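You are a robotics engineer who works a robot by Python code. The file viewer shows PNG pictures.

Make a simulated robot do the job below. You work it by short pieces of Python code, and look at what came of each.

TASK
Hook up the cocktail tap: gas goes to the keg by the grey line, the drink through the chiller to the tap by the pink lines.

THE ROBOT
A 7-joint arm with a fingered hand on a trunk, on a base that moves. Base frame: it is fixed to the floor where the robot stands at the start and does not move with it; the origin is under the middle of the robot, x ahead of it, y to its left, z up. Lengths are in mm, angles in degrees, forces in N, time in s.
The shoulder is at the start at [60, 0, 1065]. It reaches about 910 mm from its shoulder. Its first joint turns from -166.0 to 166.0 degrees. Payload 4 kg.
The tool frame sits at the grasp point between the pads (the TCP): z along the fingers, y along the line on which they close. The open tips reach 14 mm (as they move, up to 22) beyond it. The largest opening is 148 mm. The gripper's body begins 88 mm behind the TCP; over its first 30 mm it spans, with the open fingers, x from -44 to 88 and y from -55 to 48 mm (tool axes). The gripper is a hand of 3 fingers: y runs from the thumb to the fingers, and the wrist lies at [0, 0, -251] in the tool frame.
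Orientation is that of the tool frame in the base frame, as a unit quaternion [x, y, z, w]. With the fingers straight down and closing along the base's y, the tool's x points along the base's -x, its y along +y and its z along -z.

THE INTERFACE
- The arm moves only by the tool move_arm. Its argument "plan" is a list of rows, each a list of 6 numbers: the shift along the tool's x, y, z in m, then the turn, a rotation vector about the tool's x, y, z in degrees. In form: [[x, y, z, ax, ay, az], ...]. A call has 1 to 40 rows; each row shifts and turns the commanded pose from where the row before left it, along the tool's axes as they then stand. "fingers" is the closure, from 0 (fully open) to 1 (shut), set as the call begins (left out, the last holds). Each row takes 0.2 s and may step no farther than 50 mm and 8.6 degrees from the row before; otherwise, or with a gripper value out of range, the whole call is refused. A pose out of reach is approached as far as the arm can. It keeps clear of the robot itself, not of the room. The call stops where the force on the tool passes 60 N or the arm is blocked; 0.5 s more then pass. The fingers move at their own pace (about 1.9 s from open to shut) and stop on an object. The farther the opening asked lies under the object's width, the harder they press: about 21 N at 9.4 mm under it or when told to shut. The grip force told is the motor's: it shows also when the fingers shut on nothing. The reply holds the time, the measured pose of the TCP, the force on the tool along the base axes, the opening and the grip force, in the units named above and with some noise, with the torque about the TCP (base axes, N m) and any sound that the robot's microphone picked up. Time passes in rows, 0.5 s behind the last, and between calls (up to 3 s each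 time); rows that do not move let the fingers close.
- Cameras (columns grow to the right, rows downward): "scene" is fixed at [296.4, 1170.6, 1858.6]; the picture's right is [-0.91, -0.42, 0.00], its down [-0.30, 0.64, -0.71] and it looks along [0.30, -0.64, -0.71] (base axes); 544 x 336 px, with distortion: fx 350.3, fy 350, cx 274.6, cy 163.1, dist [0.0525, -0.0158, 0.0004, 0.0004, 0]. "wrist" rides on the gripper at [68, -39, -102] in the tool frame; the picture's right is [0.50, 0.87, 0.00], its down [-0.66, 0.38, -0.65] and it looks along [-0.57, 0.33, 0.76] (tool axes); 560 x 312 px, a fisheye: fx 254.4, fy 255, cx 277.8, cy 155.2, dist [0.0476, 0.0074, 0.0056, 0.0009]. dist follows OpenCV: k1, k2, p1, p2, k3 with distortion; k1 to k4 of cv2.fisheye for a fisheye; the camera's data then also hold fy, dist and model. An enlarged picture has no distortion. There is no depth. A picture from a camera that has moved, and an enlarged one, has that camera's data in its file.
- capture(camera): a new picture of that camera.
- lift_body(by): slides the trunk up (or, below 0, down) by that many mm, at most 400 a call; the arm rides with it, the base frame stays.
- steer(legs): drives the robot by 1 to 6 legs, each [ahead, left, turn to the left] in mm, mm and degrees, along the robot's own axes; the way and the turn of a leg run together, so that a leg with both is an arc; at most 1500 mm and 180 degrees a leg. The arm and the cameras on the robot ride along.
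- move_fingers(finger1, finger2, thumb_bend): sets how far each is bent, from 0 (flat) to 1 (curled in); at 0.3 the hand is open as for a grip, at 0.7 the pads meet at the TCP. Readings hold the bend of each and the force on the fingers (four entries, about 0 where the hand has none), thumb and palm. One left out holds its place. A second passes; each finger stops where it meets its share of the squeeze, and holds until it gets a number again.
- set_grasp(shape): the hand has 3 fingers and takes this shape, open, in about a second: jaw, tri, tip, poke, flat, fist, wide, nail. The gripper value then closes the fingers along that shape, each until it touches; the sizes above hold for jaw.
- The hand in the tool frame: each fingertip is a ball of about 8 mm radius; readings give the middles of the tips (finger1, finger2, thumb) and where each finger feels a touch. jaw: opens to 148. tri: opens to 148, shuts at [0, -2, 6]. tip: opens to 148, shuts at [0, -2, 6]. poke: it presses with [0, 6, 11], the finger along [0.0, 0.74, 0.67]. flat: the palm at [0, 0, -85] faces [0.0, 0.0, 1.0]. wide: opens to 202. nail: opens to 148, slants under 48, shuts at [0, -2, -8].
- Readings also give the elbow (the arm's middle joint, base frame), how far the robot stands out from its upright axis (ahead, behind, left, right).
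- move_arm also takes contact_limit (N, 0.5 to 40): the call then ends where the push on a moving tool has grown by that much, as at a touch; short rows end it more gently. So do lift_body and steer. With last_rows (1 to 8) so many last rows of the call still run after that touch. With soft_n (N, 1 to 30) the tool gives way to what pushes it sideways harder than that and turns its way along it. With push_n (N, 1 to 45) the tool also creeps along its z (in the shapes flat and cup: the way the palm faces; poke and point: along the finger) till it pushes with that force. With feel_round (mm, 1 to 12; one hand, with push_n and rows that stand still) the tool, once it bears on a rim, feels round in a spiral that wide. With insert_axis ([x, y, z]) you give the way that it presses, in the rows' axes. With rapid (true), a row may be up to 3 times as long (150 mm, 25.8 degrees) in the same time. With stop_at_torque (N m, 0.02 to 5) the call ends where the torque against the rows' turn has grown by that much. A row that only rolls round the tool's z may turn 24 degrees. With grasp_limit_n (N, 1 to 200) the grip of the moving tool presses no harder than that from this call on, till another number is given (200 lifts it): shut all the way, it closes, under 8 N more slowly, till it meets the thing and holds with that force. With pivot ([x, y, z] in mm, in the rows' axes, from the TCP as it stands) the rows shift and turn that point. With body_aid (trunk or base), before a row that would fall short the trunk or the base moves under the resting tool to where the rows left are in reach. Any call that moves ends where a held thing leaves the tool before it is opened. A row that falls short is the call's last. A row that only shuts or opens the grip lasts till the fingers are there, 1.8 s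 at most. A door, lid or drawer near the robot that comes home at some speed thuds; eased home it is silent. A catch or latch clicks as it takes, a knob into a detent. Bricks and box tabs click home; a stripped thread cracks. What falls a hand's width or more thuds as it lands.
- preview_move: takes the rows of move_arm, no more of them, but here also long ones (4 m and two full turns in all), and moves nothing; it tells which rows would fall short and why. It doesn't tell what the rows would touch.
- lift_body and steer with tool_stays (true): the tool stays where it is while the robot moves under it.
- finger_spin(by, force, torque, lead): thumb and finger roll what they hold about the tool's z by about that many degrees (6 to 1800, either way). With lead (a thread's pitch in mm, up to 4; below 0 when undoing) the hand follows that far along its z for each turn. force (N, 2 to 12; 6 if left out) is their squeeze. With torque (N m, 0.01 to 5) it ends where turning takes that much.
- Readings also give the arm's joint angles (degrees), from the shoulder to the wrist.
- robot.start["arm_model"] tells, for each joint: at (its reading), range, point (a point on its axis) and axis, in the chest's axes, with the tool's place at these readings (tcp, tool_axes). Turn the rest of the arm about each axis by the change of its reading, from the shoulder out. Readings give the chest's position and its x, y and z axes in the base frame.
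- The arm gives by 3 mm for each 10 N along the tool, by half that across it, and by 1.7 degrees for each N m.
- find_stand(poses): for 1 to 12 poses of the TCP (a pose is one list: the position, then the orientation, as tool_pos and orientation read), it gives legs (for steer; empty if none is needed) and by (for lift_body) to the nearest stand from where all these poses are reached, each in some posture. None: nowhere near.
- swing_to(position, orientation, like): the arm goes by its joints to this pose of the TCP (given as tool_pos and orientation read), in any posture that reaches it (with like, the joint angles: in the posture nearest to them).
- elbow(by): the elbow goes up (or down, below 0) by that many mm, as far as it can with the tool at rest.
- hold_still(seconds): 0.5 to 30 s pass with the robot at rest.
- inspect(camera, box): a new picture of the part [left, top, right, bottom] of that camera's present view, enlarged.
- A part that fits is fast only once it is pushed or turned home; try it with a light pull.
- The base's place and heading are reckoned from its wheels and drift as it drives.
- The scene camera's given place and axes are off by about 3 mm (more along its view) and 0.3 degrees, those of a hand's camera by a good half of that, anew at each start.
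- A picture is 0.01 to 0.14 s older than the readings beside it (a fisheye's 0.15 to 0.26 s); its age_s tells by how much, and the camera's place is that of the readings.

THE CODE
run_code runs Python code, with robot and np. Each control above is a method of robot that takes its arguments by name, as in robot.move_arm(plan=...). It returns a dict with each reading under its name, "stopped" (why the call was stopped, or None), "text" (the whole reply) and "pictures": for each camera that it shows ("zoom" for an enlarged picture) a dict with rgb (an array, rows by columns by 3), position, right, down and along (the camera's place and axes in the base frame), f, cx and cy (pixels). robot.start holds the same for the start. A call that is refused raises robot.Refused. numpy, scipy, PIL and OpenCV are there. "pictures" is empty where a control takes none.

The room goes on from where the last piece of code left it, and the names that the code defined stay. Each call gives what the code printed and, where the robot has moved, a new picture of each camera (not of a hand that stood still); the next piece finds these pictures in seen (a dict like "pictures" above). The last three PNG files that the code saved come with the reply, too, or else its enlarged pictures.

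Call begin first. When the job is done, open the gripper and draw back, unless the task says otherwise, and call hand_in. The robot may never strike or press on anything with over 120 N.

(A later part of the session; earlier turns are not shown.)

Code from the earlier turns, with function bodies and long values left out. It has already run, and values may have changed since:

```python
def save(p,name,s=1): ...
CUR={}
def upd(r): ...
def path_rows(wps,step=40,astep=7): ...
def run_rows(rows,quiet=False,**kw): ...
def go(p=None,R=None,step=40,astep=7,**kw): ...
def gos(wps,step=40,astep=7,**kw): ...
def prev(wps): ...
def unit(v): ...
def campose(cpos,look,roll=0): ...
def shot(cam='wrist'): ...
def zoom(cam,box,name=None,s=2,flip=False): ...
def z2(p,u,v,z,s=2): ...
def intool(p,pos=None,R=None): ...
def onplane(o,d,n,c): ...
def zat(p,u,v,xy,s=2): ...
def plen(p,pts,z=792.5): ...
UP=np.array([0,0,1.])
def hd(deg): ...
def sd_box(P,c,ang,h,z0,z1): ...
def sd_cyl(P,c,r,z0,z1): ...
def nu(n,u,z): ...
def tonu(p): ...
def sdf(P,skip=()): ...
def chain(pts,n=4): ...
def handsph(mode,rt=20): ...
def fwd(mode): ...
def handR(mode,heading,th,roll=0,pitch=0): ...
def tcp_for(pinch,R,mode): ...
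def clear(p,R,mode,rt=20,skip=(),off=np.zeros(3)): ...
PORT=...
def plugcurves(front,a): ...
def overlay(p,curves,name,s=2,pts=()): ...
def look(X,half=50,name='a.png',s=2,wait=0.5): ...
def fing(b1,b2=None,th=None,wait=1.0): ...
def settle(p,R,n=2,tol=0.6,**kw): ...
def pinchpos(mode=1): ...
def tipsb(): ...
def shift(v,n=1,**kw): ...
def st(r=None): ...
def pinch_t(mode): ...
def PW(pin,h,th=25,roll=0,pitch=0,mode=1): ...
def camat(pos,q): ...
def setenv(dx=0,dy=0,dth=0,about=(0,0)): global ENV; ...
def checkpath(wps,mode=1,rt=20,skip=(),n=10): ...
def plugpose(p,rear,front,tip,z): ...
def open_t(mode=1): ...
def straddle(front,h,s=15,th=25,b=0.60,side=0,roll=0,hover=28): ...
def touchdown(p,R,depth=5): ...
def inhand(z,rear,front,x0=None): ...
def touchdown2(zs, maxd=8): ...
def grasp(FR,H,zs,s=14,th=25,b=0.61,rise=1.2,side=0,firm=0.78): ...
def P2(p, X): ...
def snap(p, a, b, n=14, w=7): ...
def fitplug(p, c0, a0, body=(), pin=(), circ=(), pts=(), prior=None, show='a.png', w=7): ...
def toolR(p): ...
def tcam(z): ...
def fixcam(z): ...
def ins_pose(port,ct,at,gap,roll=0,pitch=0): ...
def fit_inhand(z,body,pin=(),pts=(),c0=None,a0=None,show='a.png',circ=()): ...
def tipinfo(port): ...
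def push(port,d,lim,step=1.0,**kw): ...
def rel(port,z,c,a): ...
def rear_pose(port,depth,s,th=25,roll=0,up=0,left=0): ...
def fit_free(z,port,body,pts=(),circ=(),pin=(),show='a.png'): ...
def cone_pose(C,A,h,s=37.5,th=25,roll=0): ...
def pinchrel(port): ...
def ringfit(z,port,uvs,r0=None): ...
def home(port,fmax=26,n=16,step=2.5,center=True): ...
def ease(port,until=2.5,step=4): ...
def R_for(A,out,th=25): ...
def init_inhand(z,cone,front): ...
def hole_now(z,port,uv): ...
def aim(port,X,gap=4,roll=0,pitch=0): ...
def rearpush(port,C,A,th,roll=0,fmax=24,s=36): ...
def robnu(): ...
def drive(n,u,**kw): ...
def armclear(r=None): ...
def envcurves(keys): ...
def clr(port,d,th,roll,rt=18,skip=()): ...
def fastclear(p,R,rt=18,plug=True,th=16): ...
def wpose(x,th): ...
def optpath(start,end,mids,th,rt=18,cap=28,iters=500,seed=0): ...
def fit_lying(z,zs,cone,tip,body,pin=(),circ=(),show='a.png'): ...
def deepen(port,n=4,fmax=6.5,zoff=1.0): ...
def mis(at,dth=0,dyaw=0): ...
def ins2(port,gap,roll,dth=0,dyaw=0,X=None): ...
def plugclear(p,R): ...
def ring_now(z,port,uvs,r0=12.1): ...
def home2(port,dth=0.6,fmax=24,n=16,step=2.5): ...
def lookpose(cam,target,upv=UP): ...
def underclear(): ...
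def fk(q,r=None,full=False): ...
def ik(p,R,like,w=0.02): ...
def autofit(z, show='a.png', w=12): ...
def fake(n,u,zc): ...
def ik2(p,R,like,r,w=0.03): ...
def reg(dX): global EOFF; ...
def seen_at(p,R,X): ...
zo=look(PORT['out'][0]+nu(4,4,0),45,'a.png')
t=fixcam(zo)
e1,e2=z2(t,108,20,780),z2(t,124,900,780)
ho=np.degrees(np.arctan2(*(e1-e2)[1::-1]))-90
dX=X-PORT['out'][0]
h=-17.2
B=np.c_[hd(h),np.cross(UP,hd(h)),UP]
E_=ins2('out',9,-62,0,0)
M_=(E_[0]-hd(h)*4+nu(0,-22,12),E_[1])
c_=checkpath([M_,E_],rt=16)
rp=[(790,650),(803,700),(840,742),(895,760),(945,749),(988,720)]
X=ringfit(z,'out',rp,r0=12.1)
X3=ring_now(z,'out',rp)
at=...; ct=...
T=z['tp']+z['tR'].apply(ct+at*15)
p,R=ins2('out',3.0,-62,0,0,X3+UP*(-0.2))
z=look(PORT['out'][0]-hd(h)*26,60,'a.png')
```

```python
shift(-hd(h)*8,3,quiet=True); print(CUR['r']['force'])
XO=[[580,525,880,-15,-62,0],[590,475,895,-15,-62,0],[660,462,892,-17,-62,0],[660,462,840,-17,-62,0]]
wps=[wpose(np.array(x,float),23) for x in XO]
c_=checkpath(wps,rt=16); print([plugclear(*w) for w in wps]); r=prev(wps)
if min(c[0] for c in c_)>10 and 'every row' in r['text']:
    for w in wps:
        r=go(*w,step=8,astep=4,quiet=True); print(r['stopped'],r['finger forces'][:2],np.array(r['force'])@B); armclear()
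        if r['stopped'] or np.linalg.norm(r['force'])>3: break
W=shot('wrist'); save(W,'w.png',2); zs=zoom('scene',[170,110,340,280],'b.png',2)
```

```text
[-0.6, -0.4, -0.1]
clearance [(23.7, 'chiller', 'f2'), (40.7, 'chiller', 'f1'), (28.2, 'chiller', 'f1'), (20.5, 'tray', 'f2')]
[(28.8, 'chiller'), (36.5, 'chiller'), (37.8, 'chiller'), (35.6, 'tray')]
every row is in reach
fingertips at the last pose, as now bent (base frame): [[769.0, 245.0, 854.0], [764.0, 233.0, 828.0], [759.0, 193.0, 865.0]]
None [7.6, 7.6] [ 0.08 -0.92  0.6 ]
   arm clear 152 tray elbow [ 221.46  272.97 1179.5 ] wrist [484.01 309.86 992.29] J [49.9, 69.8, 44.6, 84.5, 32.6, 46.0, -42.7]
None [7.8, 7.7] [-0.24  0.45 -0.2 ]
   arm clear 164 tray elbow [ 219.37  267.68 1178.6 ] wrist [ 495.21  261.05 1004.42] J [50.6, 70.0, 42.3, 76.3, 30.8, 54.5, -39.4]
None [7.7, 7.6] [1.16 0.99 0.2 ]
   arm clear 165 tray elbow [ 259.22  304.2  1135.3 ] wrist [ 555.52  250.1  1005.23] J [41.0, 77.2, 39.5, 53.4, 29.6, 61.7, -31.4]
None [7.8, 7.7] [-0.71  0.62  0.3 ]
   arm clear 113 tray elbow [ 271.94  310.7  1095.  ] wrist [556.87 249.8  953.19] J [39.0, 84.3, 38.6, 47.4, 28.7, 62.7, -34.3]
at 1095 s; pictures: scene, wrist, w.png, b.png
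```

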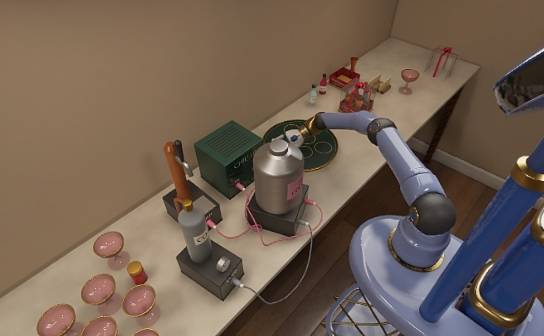

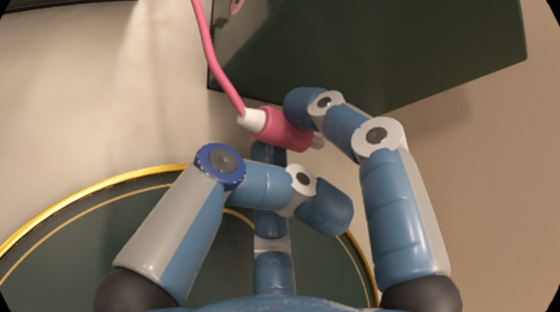

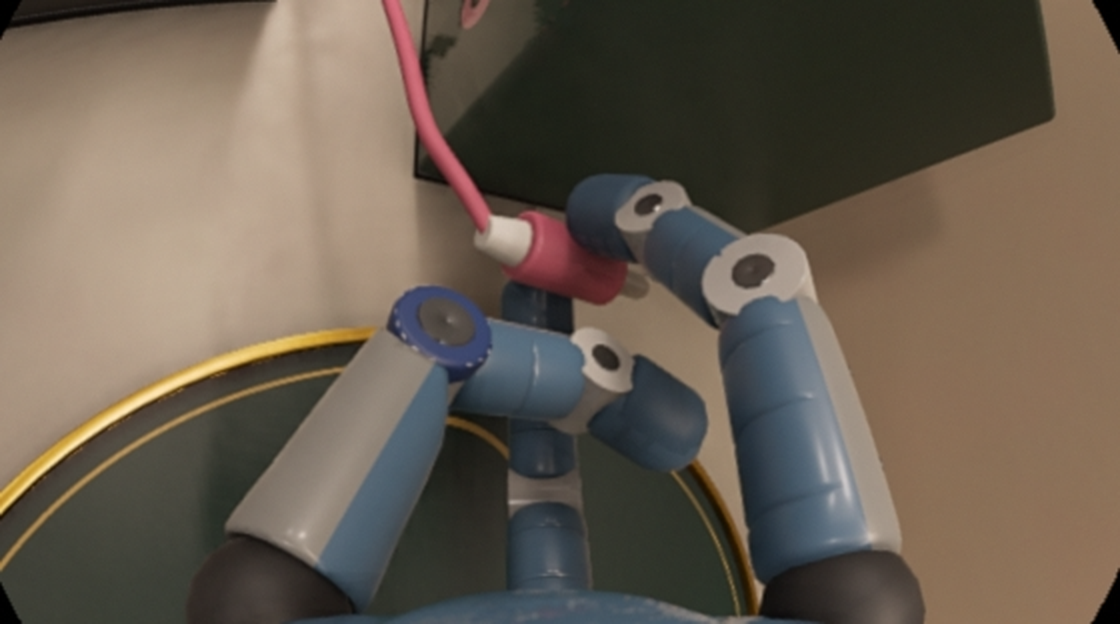

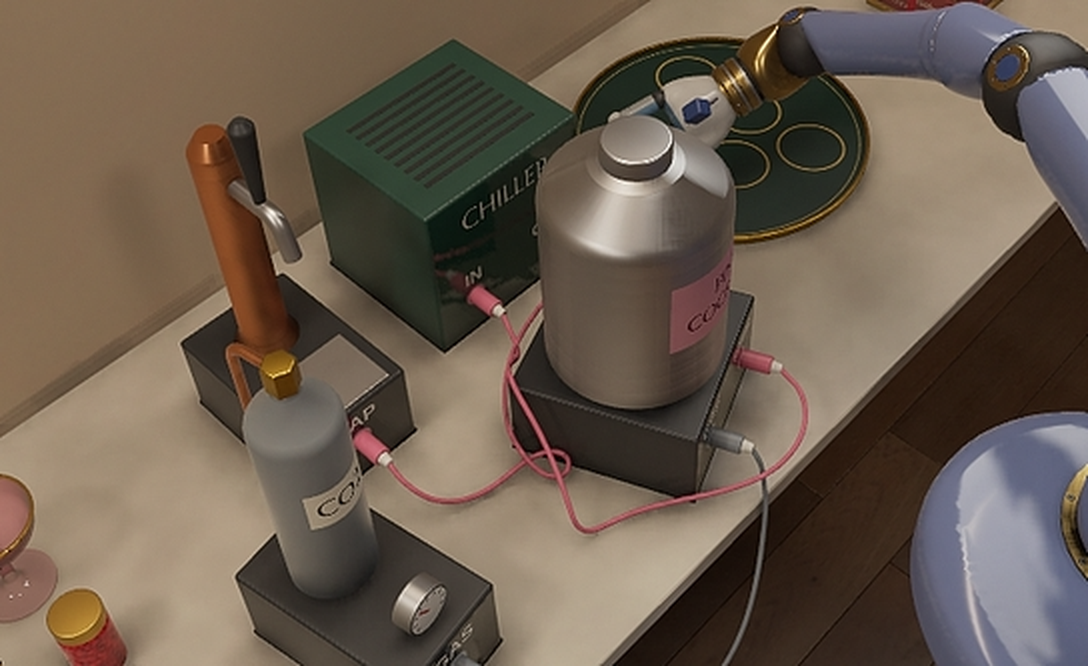

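```python
XO=[[592,466,838,-17,-62,0],[586,520,833,-17,-62,0]]
wps=[wpose(np.array(x,float),21) for x in XO]
c_=checkpath(wps,rt=16); print([plugclear(*w) for w in wps])
if min(c[0] for c in c_)>8:
    for w in wps:
        r=go(*w,step=8,astep=4,quiet=True); print(r['stopped'],r['finger forces'][:2],np.array(r['force'])@B)
z=look(pinchpos()+hd(h)*8,62,'a.png'); print(CUR['r']['mean force'])
```

```text
clearance [(18.5, 'tray', 'f2'), (15.1, 'tray', 'f2')]
[(35.0, 'tray'), (22.8, 'chiller')]
None [7.6, 7.8] [ 0.47 -0.17  0.4 ]
None [7.7, 7.7] [ 0.81 -0.59  0.4 ]
[0.25, -0.21, -0.52]
at 1100 s; pictures: scene, wrist, a.png
```

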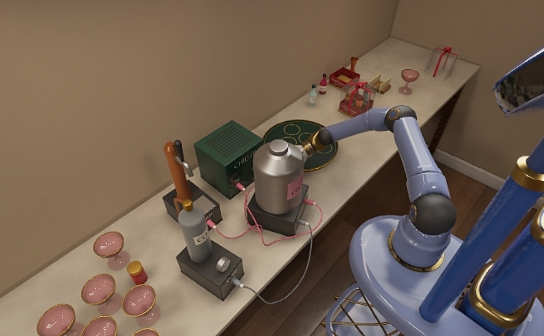

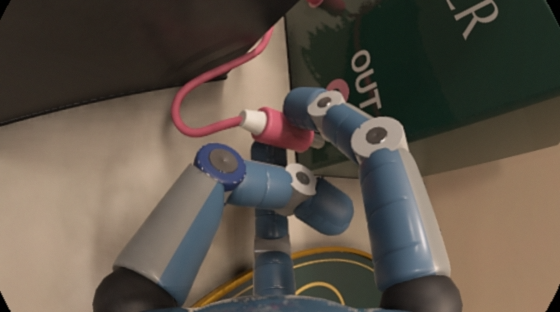

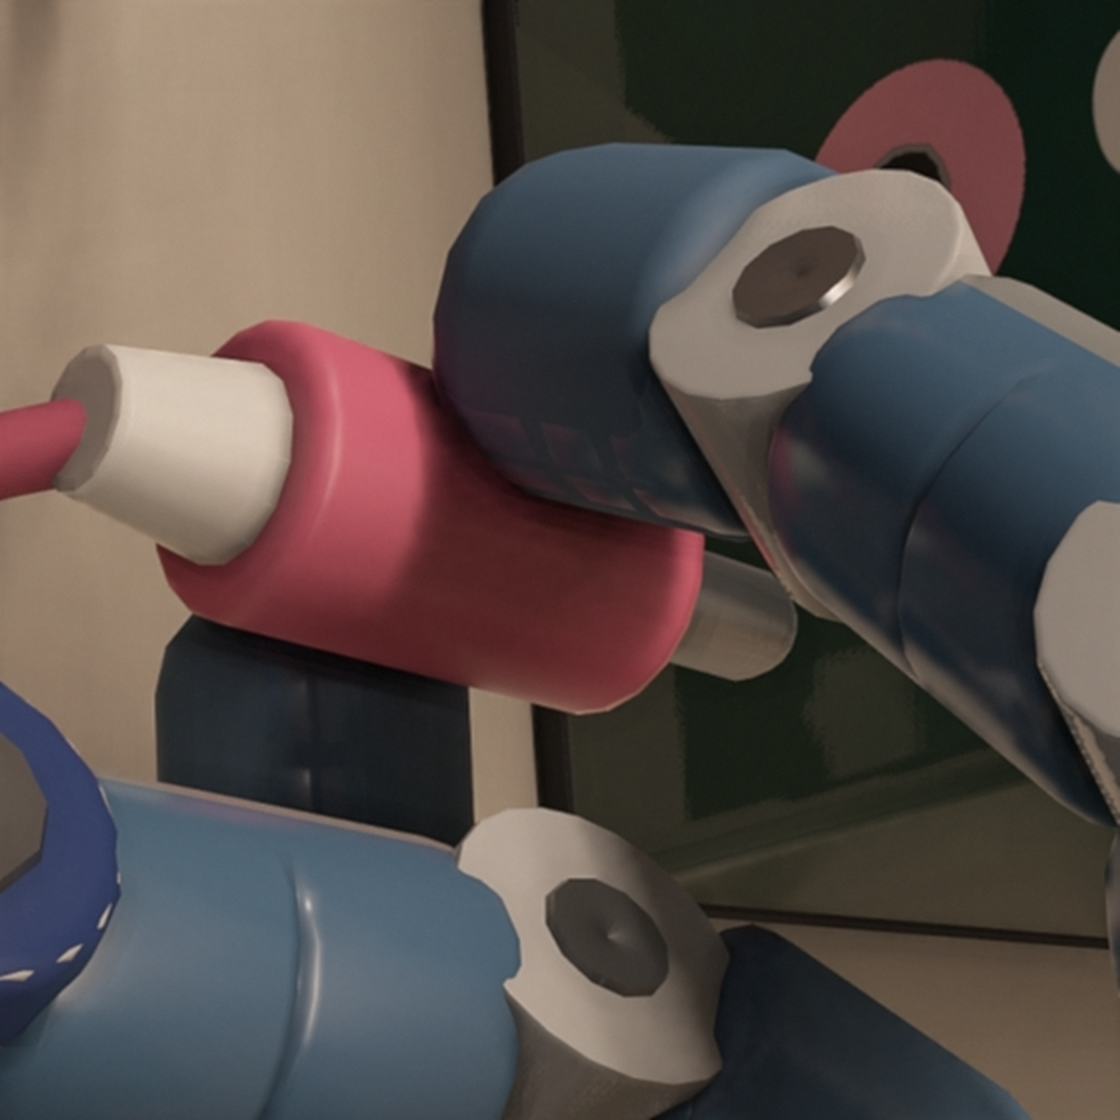

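```python
X=ringfit(z,'out',[(818,158),(850,105),(895,70),(945,59),(1000,85),(1025,160),(1017,220),(997,270)],r0=12.1)
ct,at=fit_inhand(z,body=[((230,628),(560,709)),((315,328),(420,366))],pin=[((715,554),(760,569)),((680,667),(730,679))],pts=[(-40,(84,418))],circ=[(0,9,[(703,555),(690,620),(645,688)])],show='b.png')
PORT['out']=((PORT['out'][0]+X)/2,h)
for roll in (-58,-62,-66): print(roll,[clear(*ins2('out',g,roll,0,0),1,16) for g in (8,3,-8)])
E_=ins2('out',7,-62,0,0); c_=checkpath([E_],rt=16)
if c_[0][0]>6:
    go(*E_,step=5,astep=3,quiet=True); settle(*E_,n=1); armclear(); tipinfo('out')
    z=look(PORT['out'][0]-hd(h)*31,62,'a.png')
```

```text
ring centre [0.41 0.58] r 12.0 rms 0.137835510262739
fit rms 0.22 front [-1.22 17.02 12.74] axis [-8.1  93.19 35.37]
yaw -4.6 theta 20.8 axis - tips [-0.24  0.18 -0.53] s 15.8 tips yaw -2.1
-58 [(20.7, 'chiller', 'f2'), (15.7, 'chiller', 'f2'), (4.7, 'chiller', 'f2')]
-62 [(20.7, 'chiller', 'f2'), (15.7, 'chiller', 'f2'), (4.7, 'chiller', 'f2')]
-66 [(20.7, 'chiller', 'f2'), (15.7, 'chiller', 'f2'), (4.7, 'chiller', 'f2')]
clearance [(15.4, 'tray', 'f2')]
   arm clear 103 tray elbow [ 250.92  289.15 1140.3 ] wrist [506.65 343.45 943.2 ] J [44.3, 77.4, 44.4, 78.5, 31.4, 42.5, -47.4]
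   tip (in,left,up) [-6.11  0.07  0.46] force [ 0.98  0.2  -0.1 ] ff [7.5, 7.9] tips [[13.4, 2.5, 7.8], [-14.3, 1.5, 7.9]]
at 1104 s; pictures: scene, wrist, b.png, a.png
```

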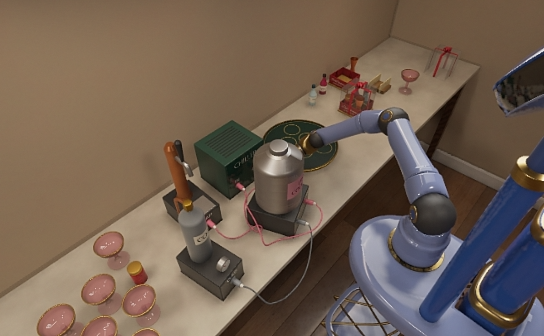

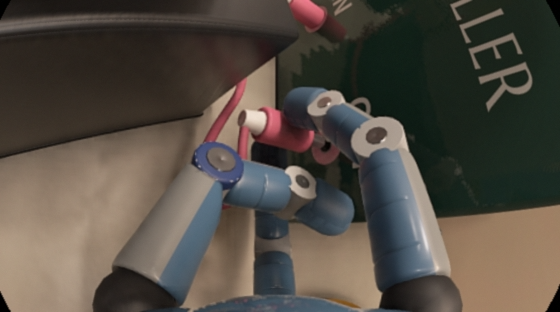

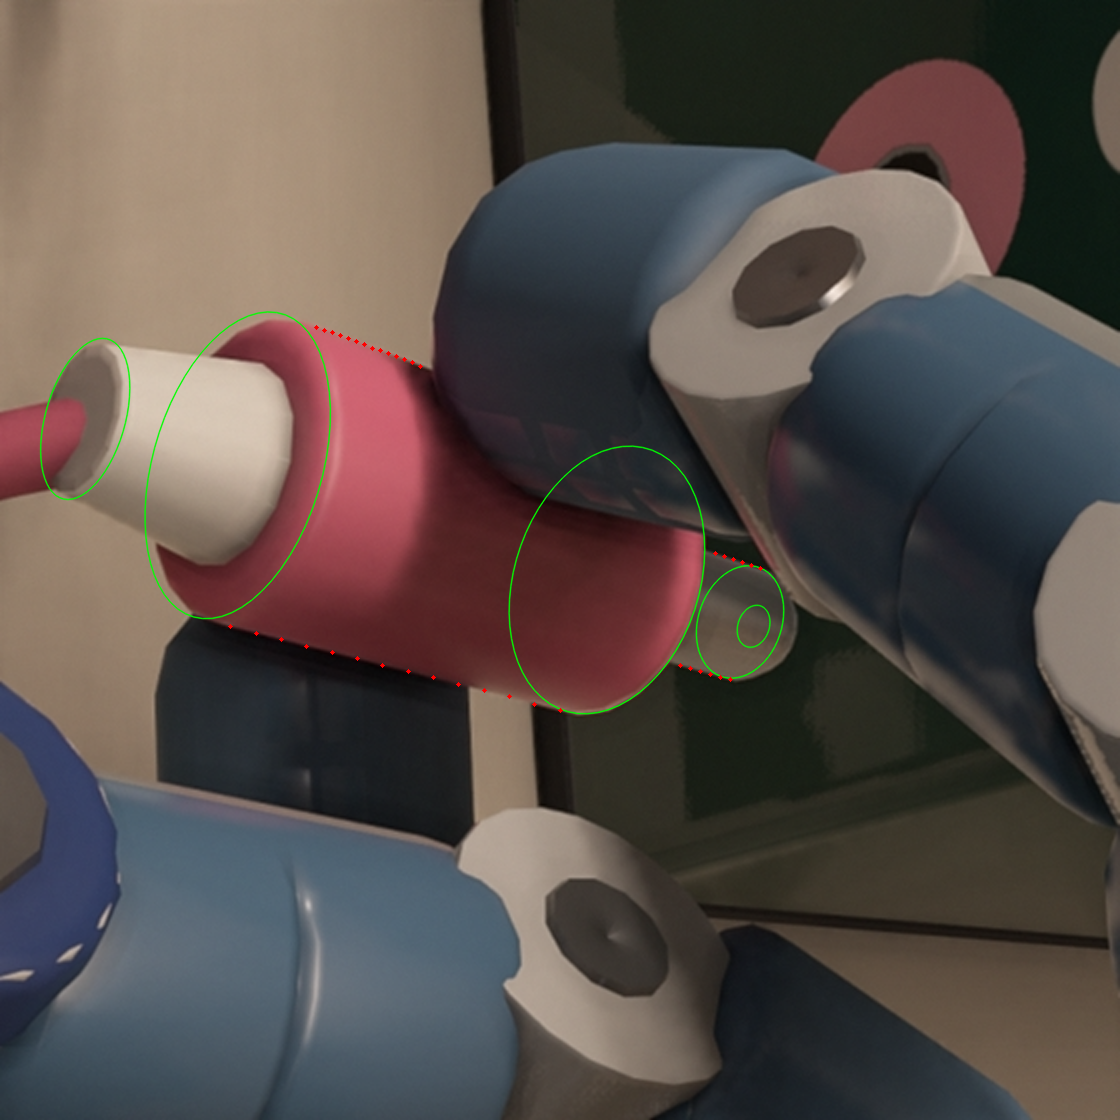

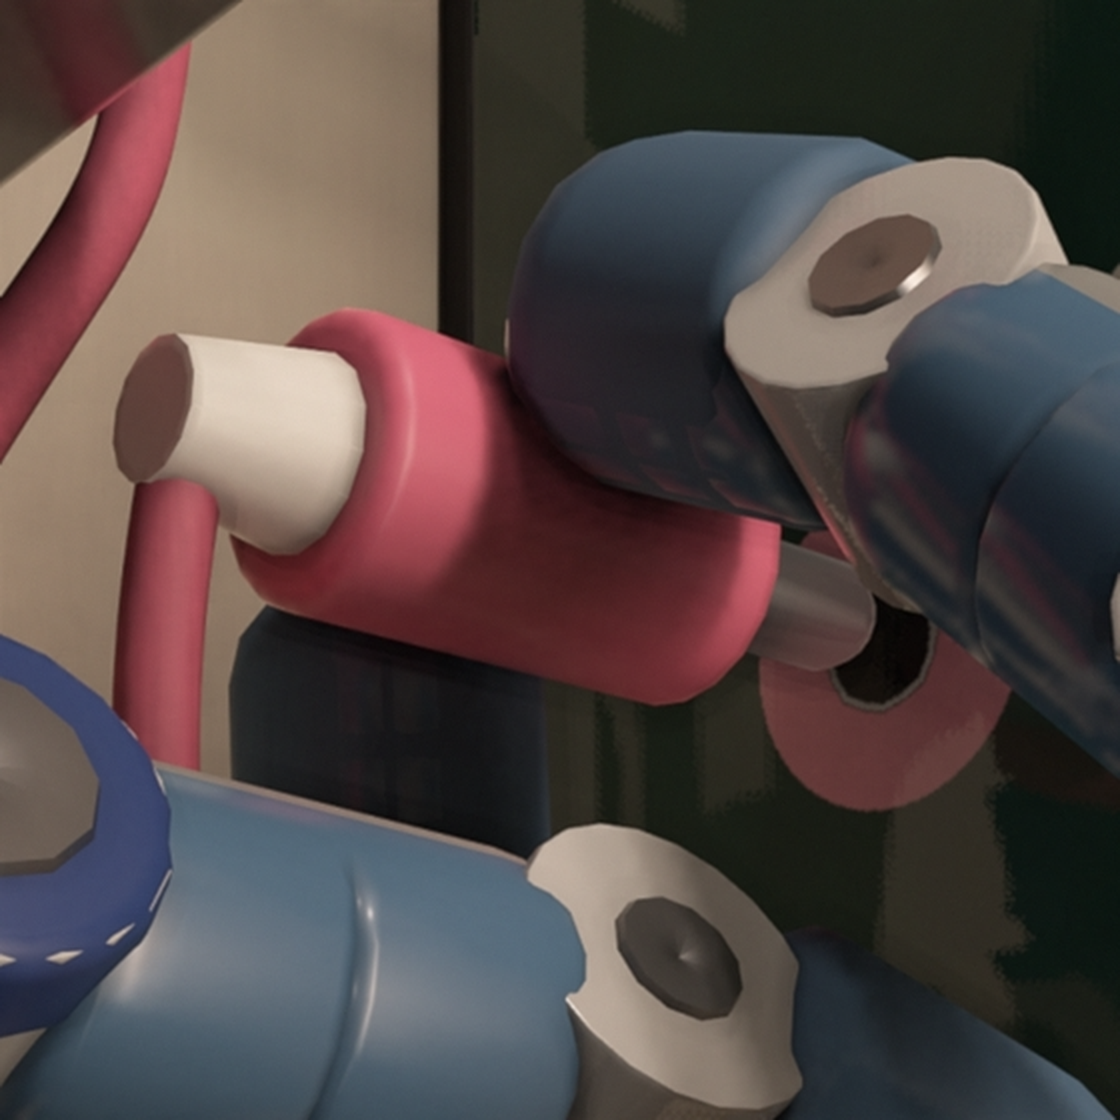

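```python
rp=[(759,680),(772,745),(812,792),(875,810),(935,793),(982,748),(1010,690)]
X=ringfit(z,'out',rp,r0=12.1); X3=ring_now(z,'out',rp)
ct,at=fit_inhand(z,body=[((300,617),(630,699)),((390,317),(495,355))],pin=[((790,543),(840,560)),((760,657),(805,668))],pts=[(-40,(153,408))],circ=[(0,9,[(780,545),(766,610),(722,677)])],show='b.png')
T=z['tp']+z['tR'].apply(ct+at*15); print('tip - hole',(T-X3)@B,'axis',z['tR'].apply(at)@B*57.3, CUR['r']['mean force'])
if np.linalg.norm(((T-X3)@B)[1:])<3:
    p,R=ins2('out',2.5,-62,0,0,X3); print(clear(p,R,1,16))
    go(p,R,step=3,astep=2,quiet=True); upd(robot.hold_still(seconds=0.5)); print((CUR['p']-p)@B); tipinfo('out')
    push('out',10,3.5)
    z=look(PORT['out'][0]-hd(h)*26,60,'a.png')
```

```text
ring centre [ 0.52 -0.04] r 12.0 rms 0.11016414380285118
ring now [-0.98  0.4 ] free [-1.18  0.36 11.94]
fit rms 0.34 front [-1.25 17.08 12.83] axis [-7.67 93.43 34.81]
yaw -4.4 theta 20.4 axis - tips [ 0.42  0.24 -0.55] s 15.9 tips yaw -1.9
tip - hole [-5.95  0.77 -0.  ] axis [57.29 -0.49  0.63] [0.3, -0.22, -0.34]
(15.3, 'chiller', 'f2')
[-0.81 -0.6  -0.51]
   tip (in,left,up) [-3.31 -1.49 -0.03] force [ 0.11  0.23 -0.43] ff [7.5, 7.8] tips [[15.2, 2.7, 7.7], [-14.3, 1.5, 7.9]]
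push stopped in row 10: the force on the tool changed by as much  [-1.3, 0.9, -0.2]
   tip (in,left,up) [ 5.64 -1.34  0.07] force [-1.14 -0.09 -0.29] ff [7.6, 7.9] tips [[14.0, 1.3, 8.0], [-13.9, 1.8, 8.3]]
at 1109 s; pictures: scene, wrist, b.png, a.png
```

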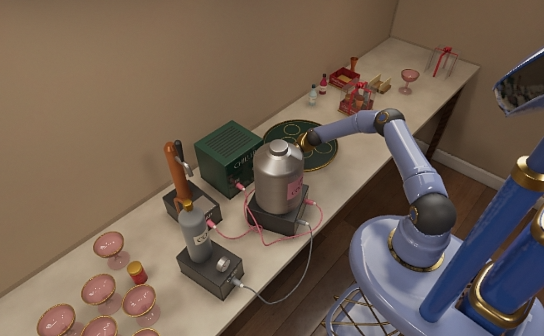

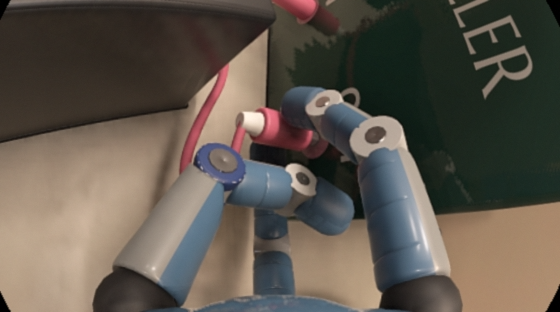

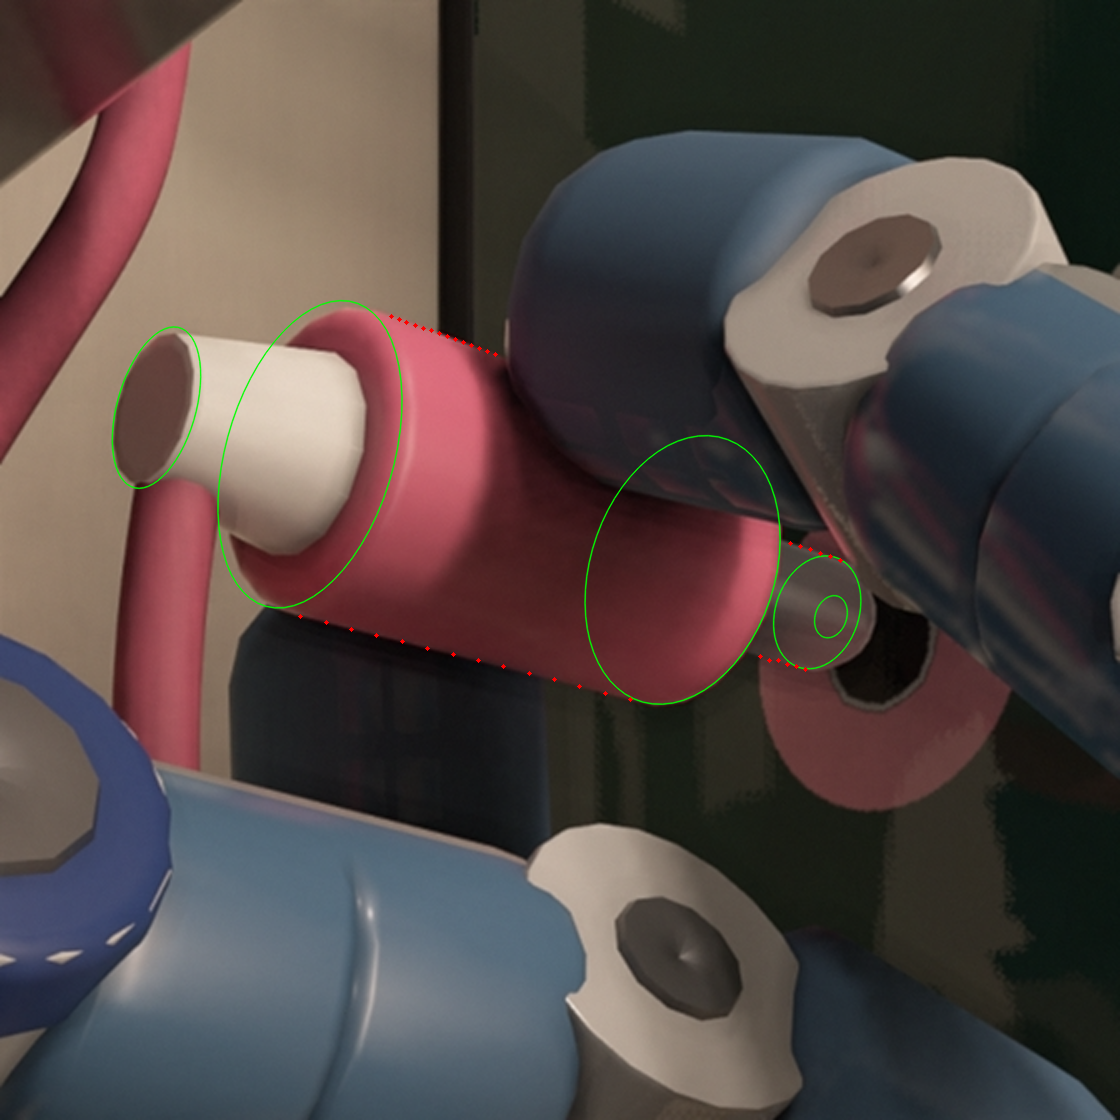

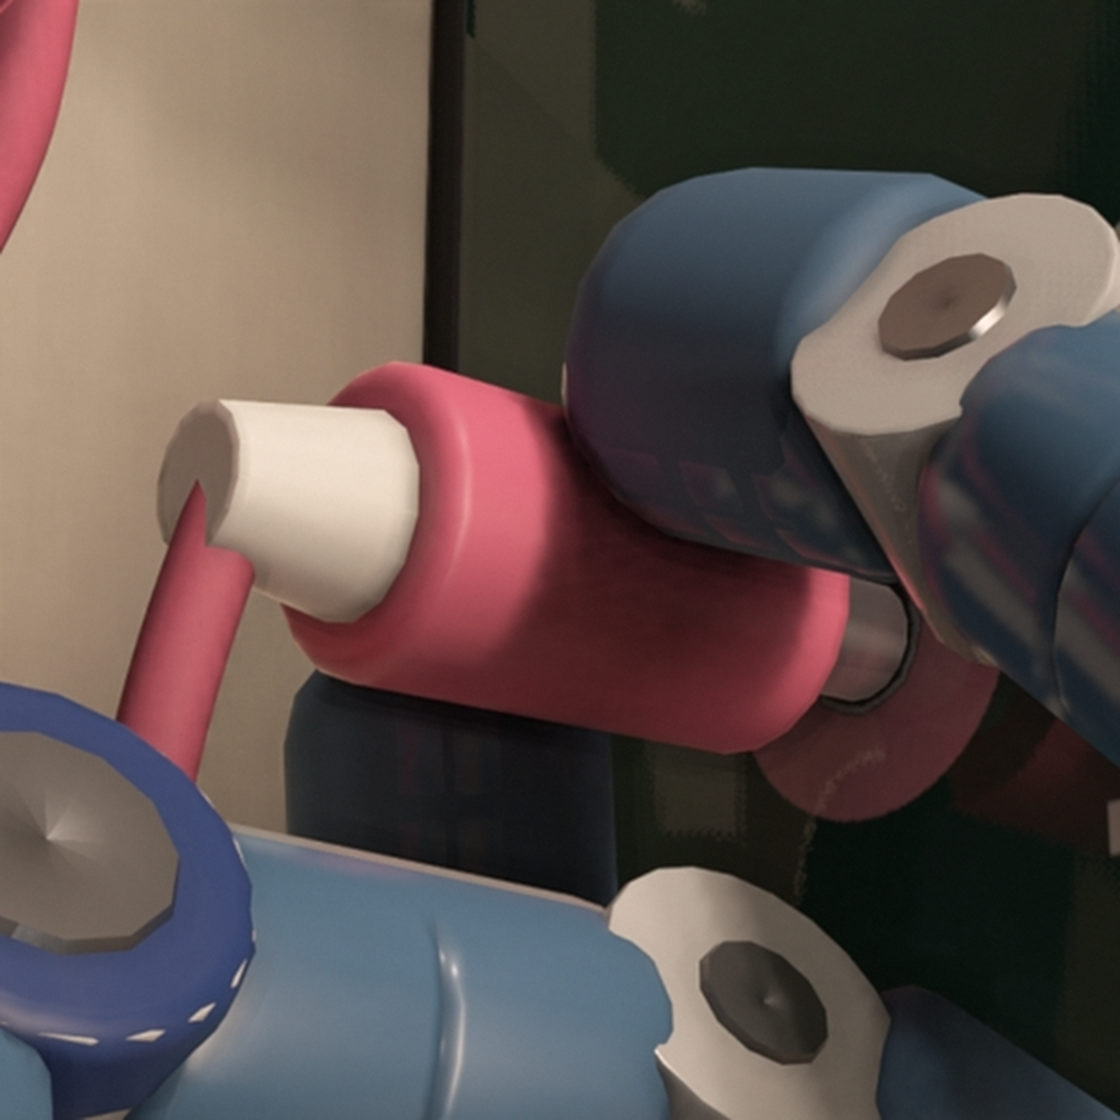

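```python
print(h,B)
print(pinchrel('out'))
```

```text
-17.2 [[ 0.96  0.3   0.  ]
 [-0.3   0.96  0.  ]
 [ 0.   -0.    1.  ]]
   pinch rel [-25.6   -0.5   -0.48] F [-0.62 -0.   -0.17] ff [7.7, 7.9] tips [[14.0, 1.3, 8.0], [-13.9, 1.8, 8.3]] [] None
None
at 1109 s; pictures: none, as the robot has not moved
```

```python
for v in [(1.5,.5,.5),(1.2,0,1.2),(.8,-1.5,0),(.5,0,-2),(.3,2.5,0),(0,0,2),(0,-1.2,-1)]:
    r=shift(B@np.array(v,float),2,quiet=True); pinchrel('out')
    P_=PORT['out'][0]; e=(tipsb()[:2].mean(0)-P_)@B
    if e[0]>-22 or -np.array(r['force'])@hd(h)>8: break
z=look(PORT['out'][0]-hd(h)*15,50,'a.png'); pinchrel('out')
```

```text
pinch rel [-25.4   -1.19   1.29] F [-3.36 -0.31 -0.9 ] ff [7.2, 7.8] tips [[14.0, 1.3, 8.0], [-14.2, 1.1, 7.9]] [] None
   pinch rel [-24.54   1.09  -0.11] F [-3.71 -0.2  -0.1 ] ff [7.2, 8.3] tips [[14.0, 1.3, 8.0], [-14.5, 0.0, 8.5]] [] None
   pinch rel [-25.17  -1.29   0.5 ] F [-4.75 -0.21 -0.7 ] ff [7.4, 8.0] tips [[14.0, 1.3, 8.0], [-14.5, 0.0, 8.5]] [] None
   pinch rel [-26.1   -1.54  -0.27] F [-5.12 -0.02 -0.2 ] ff [7.5, 7.9] tips [[14.4, 0.7, 7.9], [-14.5, 0.0, 8.5]] [] None
   pinch rel [-26.04  -0.39  -0.59] F [-4.96 -1.22  0.3 ] ff [7.5, 8.2] tips [[14.4, 0.7, 7.9], [-14.5, 0.0, 8.5]] [] None
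   pinch rel [-24.91   0.7    0.21] F [-3.56 -0.68 -1.3 ] ff [7.2, 8.4] tips [[14.4, 0.7, 7.9], [-14.5, 0.0, 8.5]] [] None
   pinch rel [-24.91   0.7    0.01] F [-4.16 -0.76 -0.8 ] ff [7.4, 8.2] tips [[14.4, 0.7, 7.9], [-14.5, 0.0, 8.5]] [] None
   pinch rel [-24.88   0.61   0.01] F [-3.66 -0.36 -0.86] ff [7.4, 8.1] tips [[14.4, 0.7, 7.9], [-14.5, 0.0, 8.5]] [] None
at 1114 s; pictures: scene, wrist, a.png
```

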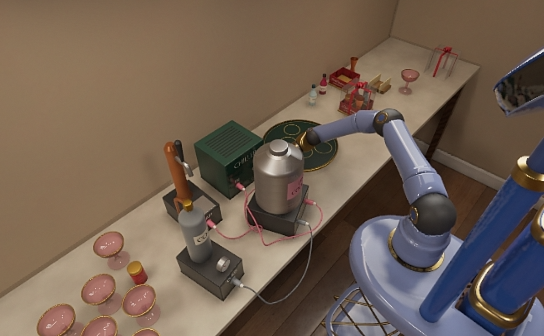

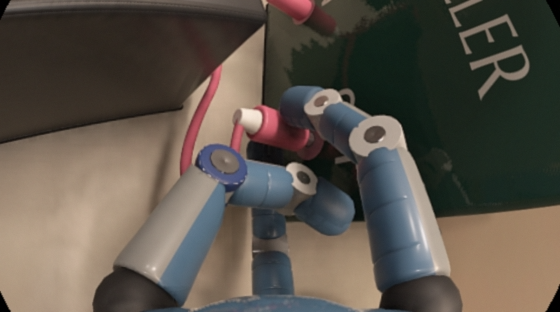

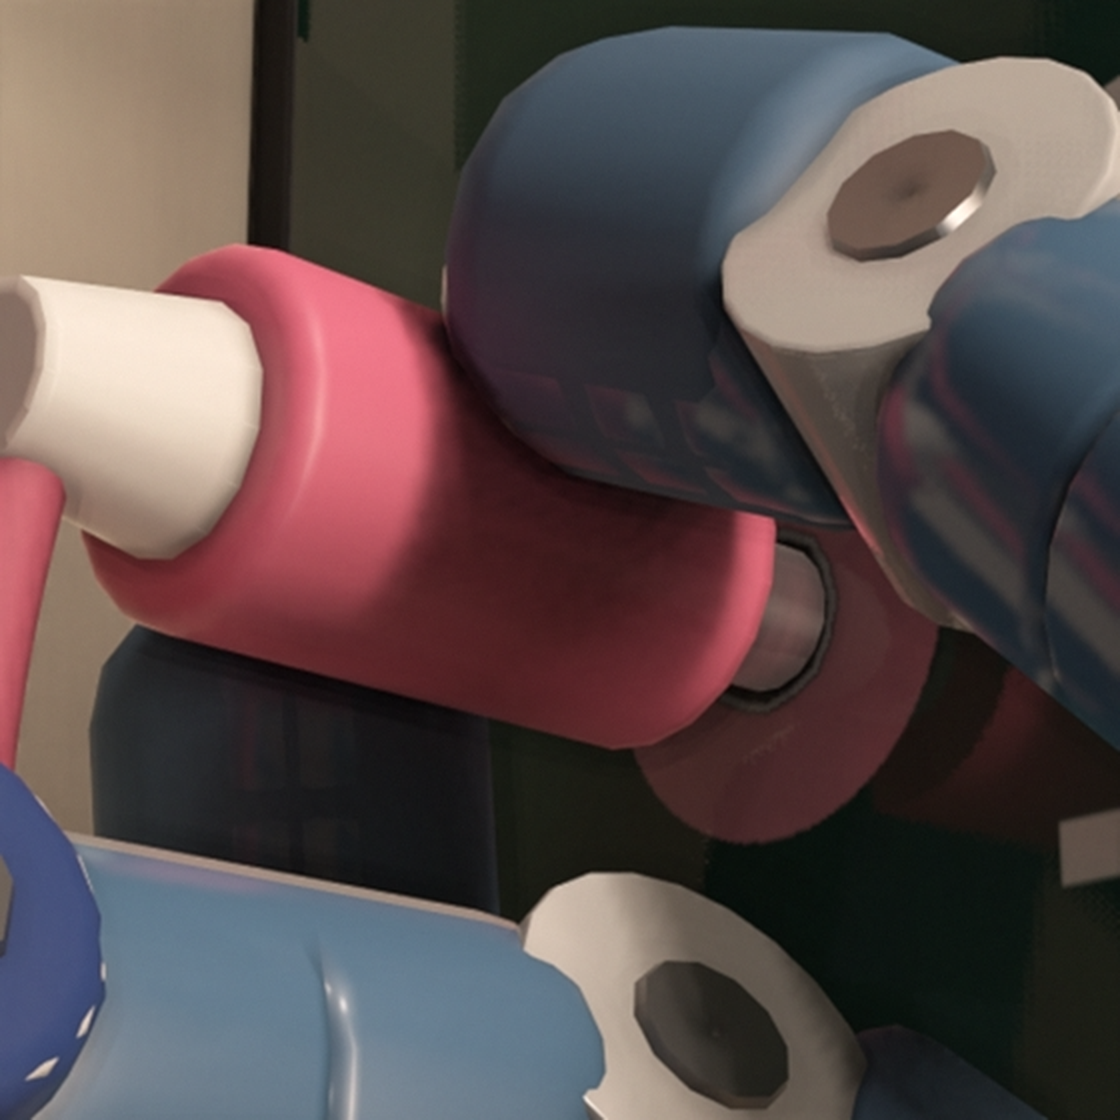

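```python
z=look(PORT['out'][0]-hd(h)*25,62,'a.png'); pinchrel('out')
```

```text
pinch rel [-24.95   0.48  -0.09] F [-4.97 -0.16 -0.84] ff [7.4, 8.1] tips [[14.4, 0.7, 7.9], [-14.5, 0.0, 8.5]] [] None
at 1114 s; pictures: scene, wrist, a.png
```

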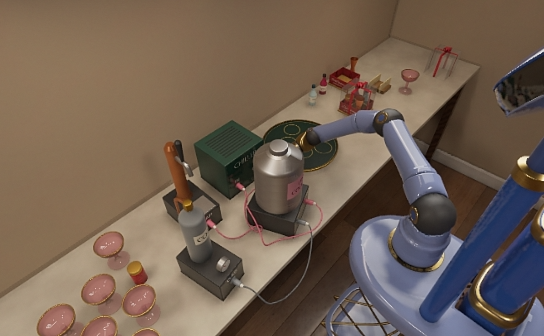

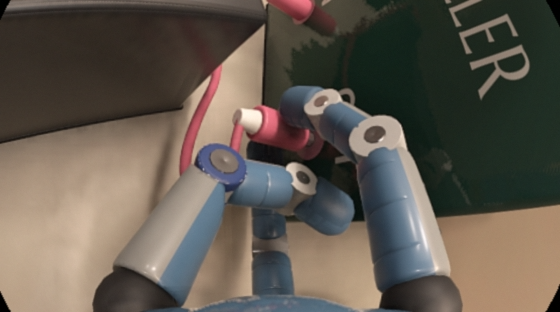

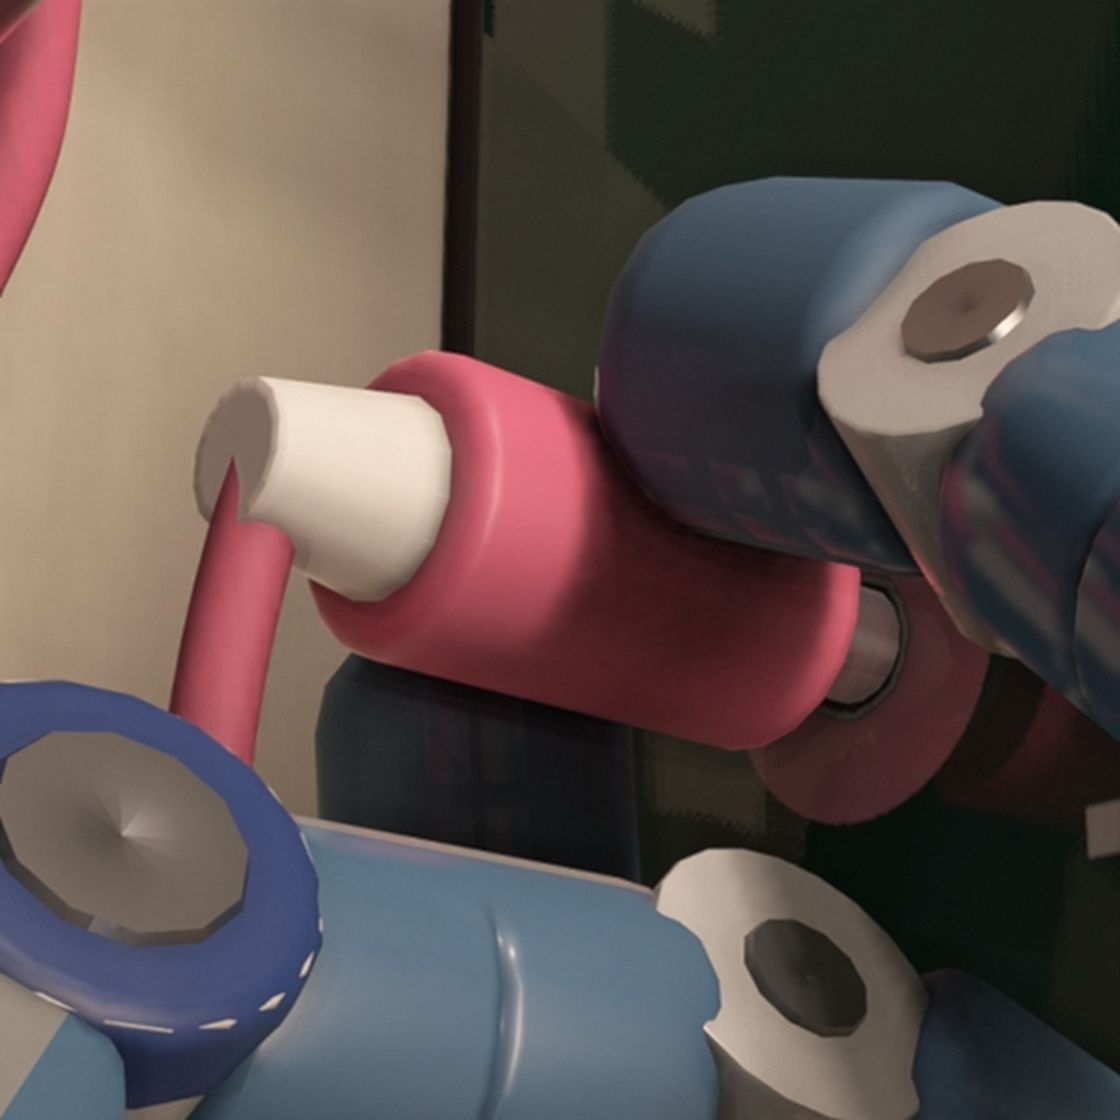

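```python
Pn=ringfit(z,'out',[(752,765),(775,803),(810,821),(850,823),(900,805),(945,765),(975,715),(988,665)],r0=12.1)
C,A=fit_free(z,'out',body=[((465,357),(590,402)),((380,662),(715,744))],pts=[(-40,(236,455))])
```

```text
ring centre [-0.11 -0.25] r 12.0 rms 0.11355534694002074
fit rms 0.18 front [764.66 339.89 831.42] axis [ 96.19 -26.85  -5.07]
tip rel [ 4.13  0.28 -0.14] yaw 1.6 pitch -2.9 gap 10.8
at 1114 s; pictures: a.png
```

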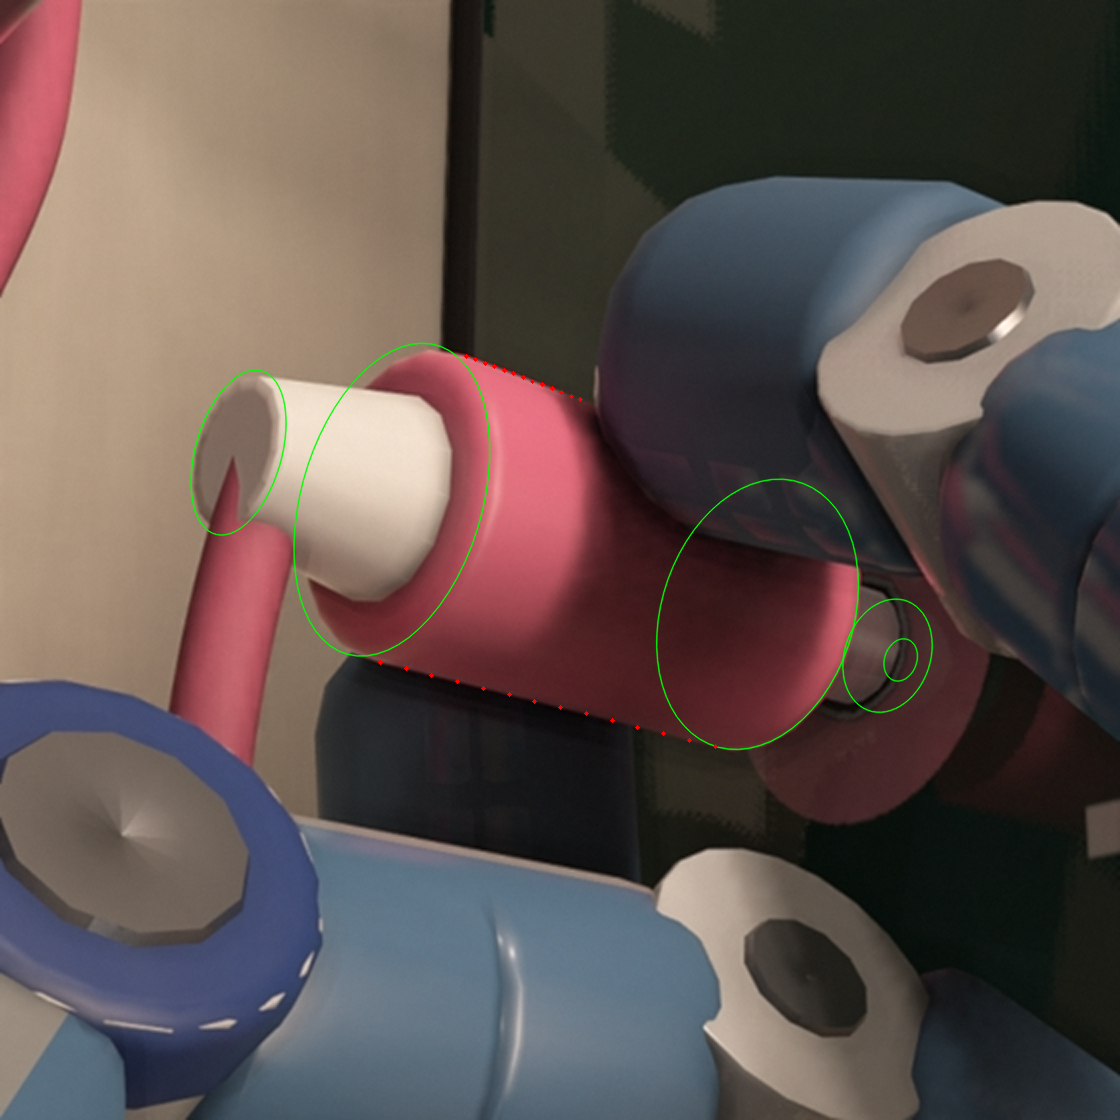

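```python
for v in [(0,.7,-1.8),(.6,0,-1.2),(.5,1.5,0),(.4,0,1.5),(.4,-2.5,0),(.4,0,-2),(.3,1.3,.8)]:
    r=shift(B@np.array(v,float),2,quiet=True); pinchrel('out')
    P_=PORT['out'][0]; e=(tipsb()[:2].mean(0)-P_)@B
    if e[0]>-22 or -np.array(r['force'])@hd(h)>8: break
z=look(PORT['out'][0]-hd(h)*25,62,'a.png'); pinchrel('out')
```

```text
pinch rel [-24.61   0.4   -1.65] F [-3.34  0.64  0.6 ] ff [8.0, 7.8] tips [[14.4, 0.7, 7.9], [-14.5, 0.0, 8.5]] [] None
   pinch rel [-24.44   0.55  -2.35] F [-4.18 -0.04  0.8 ] ff [8.0, 7.8] tips [[14.4, 0.7, 7.9], [-14.5, 0.0, 8.5]] [] None
   pinch rel [-22.46   1.97  -1.88] F [-2.8  -0.76  0.8 ] ff [8.1, 8.5] tips [[14.4, 0.7, 7.9], [-14.5, 0.0, 8.5]] [] None
   pinch rel [-23.33   3.06  -1.29] F [-3.92 -1.21 -1.5 ] ff [7.7, 8.6] tips [[14.4, 0.7, 7.9], [-14.5, 0.0, 8.5]] [] None
   pinch rel [-21.46  -0.55  -2.48] F [-2.98 -0.51 -0.6 ] ff [7.8, 8.3] tips [[14.4, 0.7, 7.9], [-14.5, 0.0, 8.5]] [] None
   pinch rel [-21.46  -0.55  -2.48] F [-2.65 -0.34  0.01] ff [7.9, 8.1] tips [[14.4, 0.7, 7.9], [-14.5, 0.0, 8.5]] [] None
at 1118 s; pictures: scene, wrist, a.png
```

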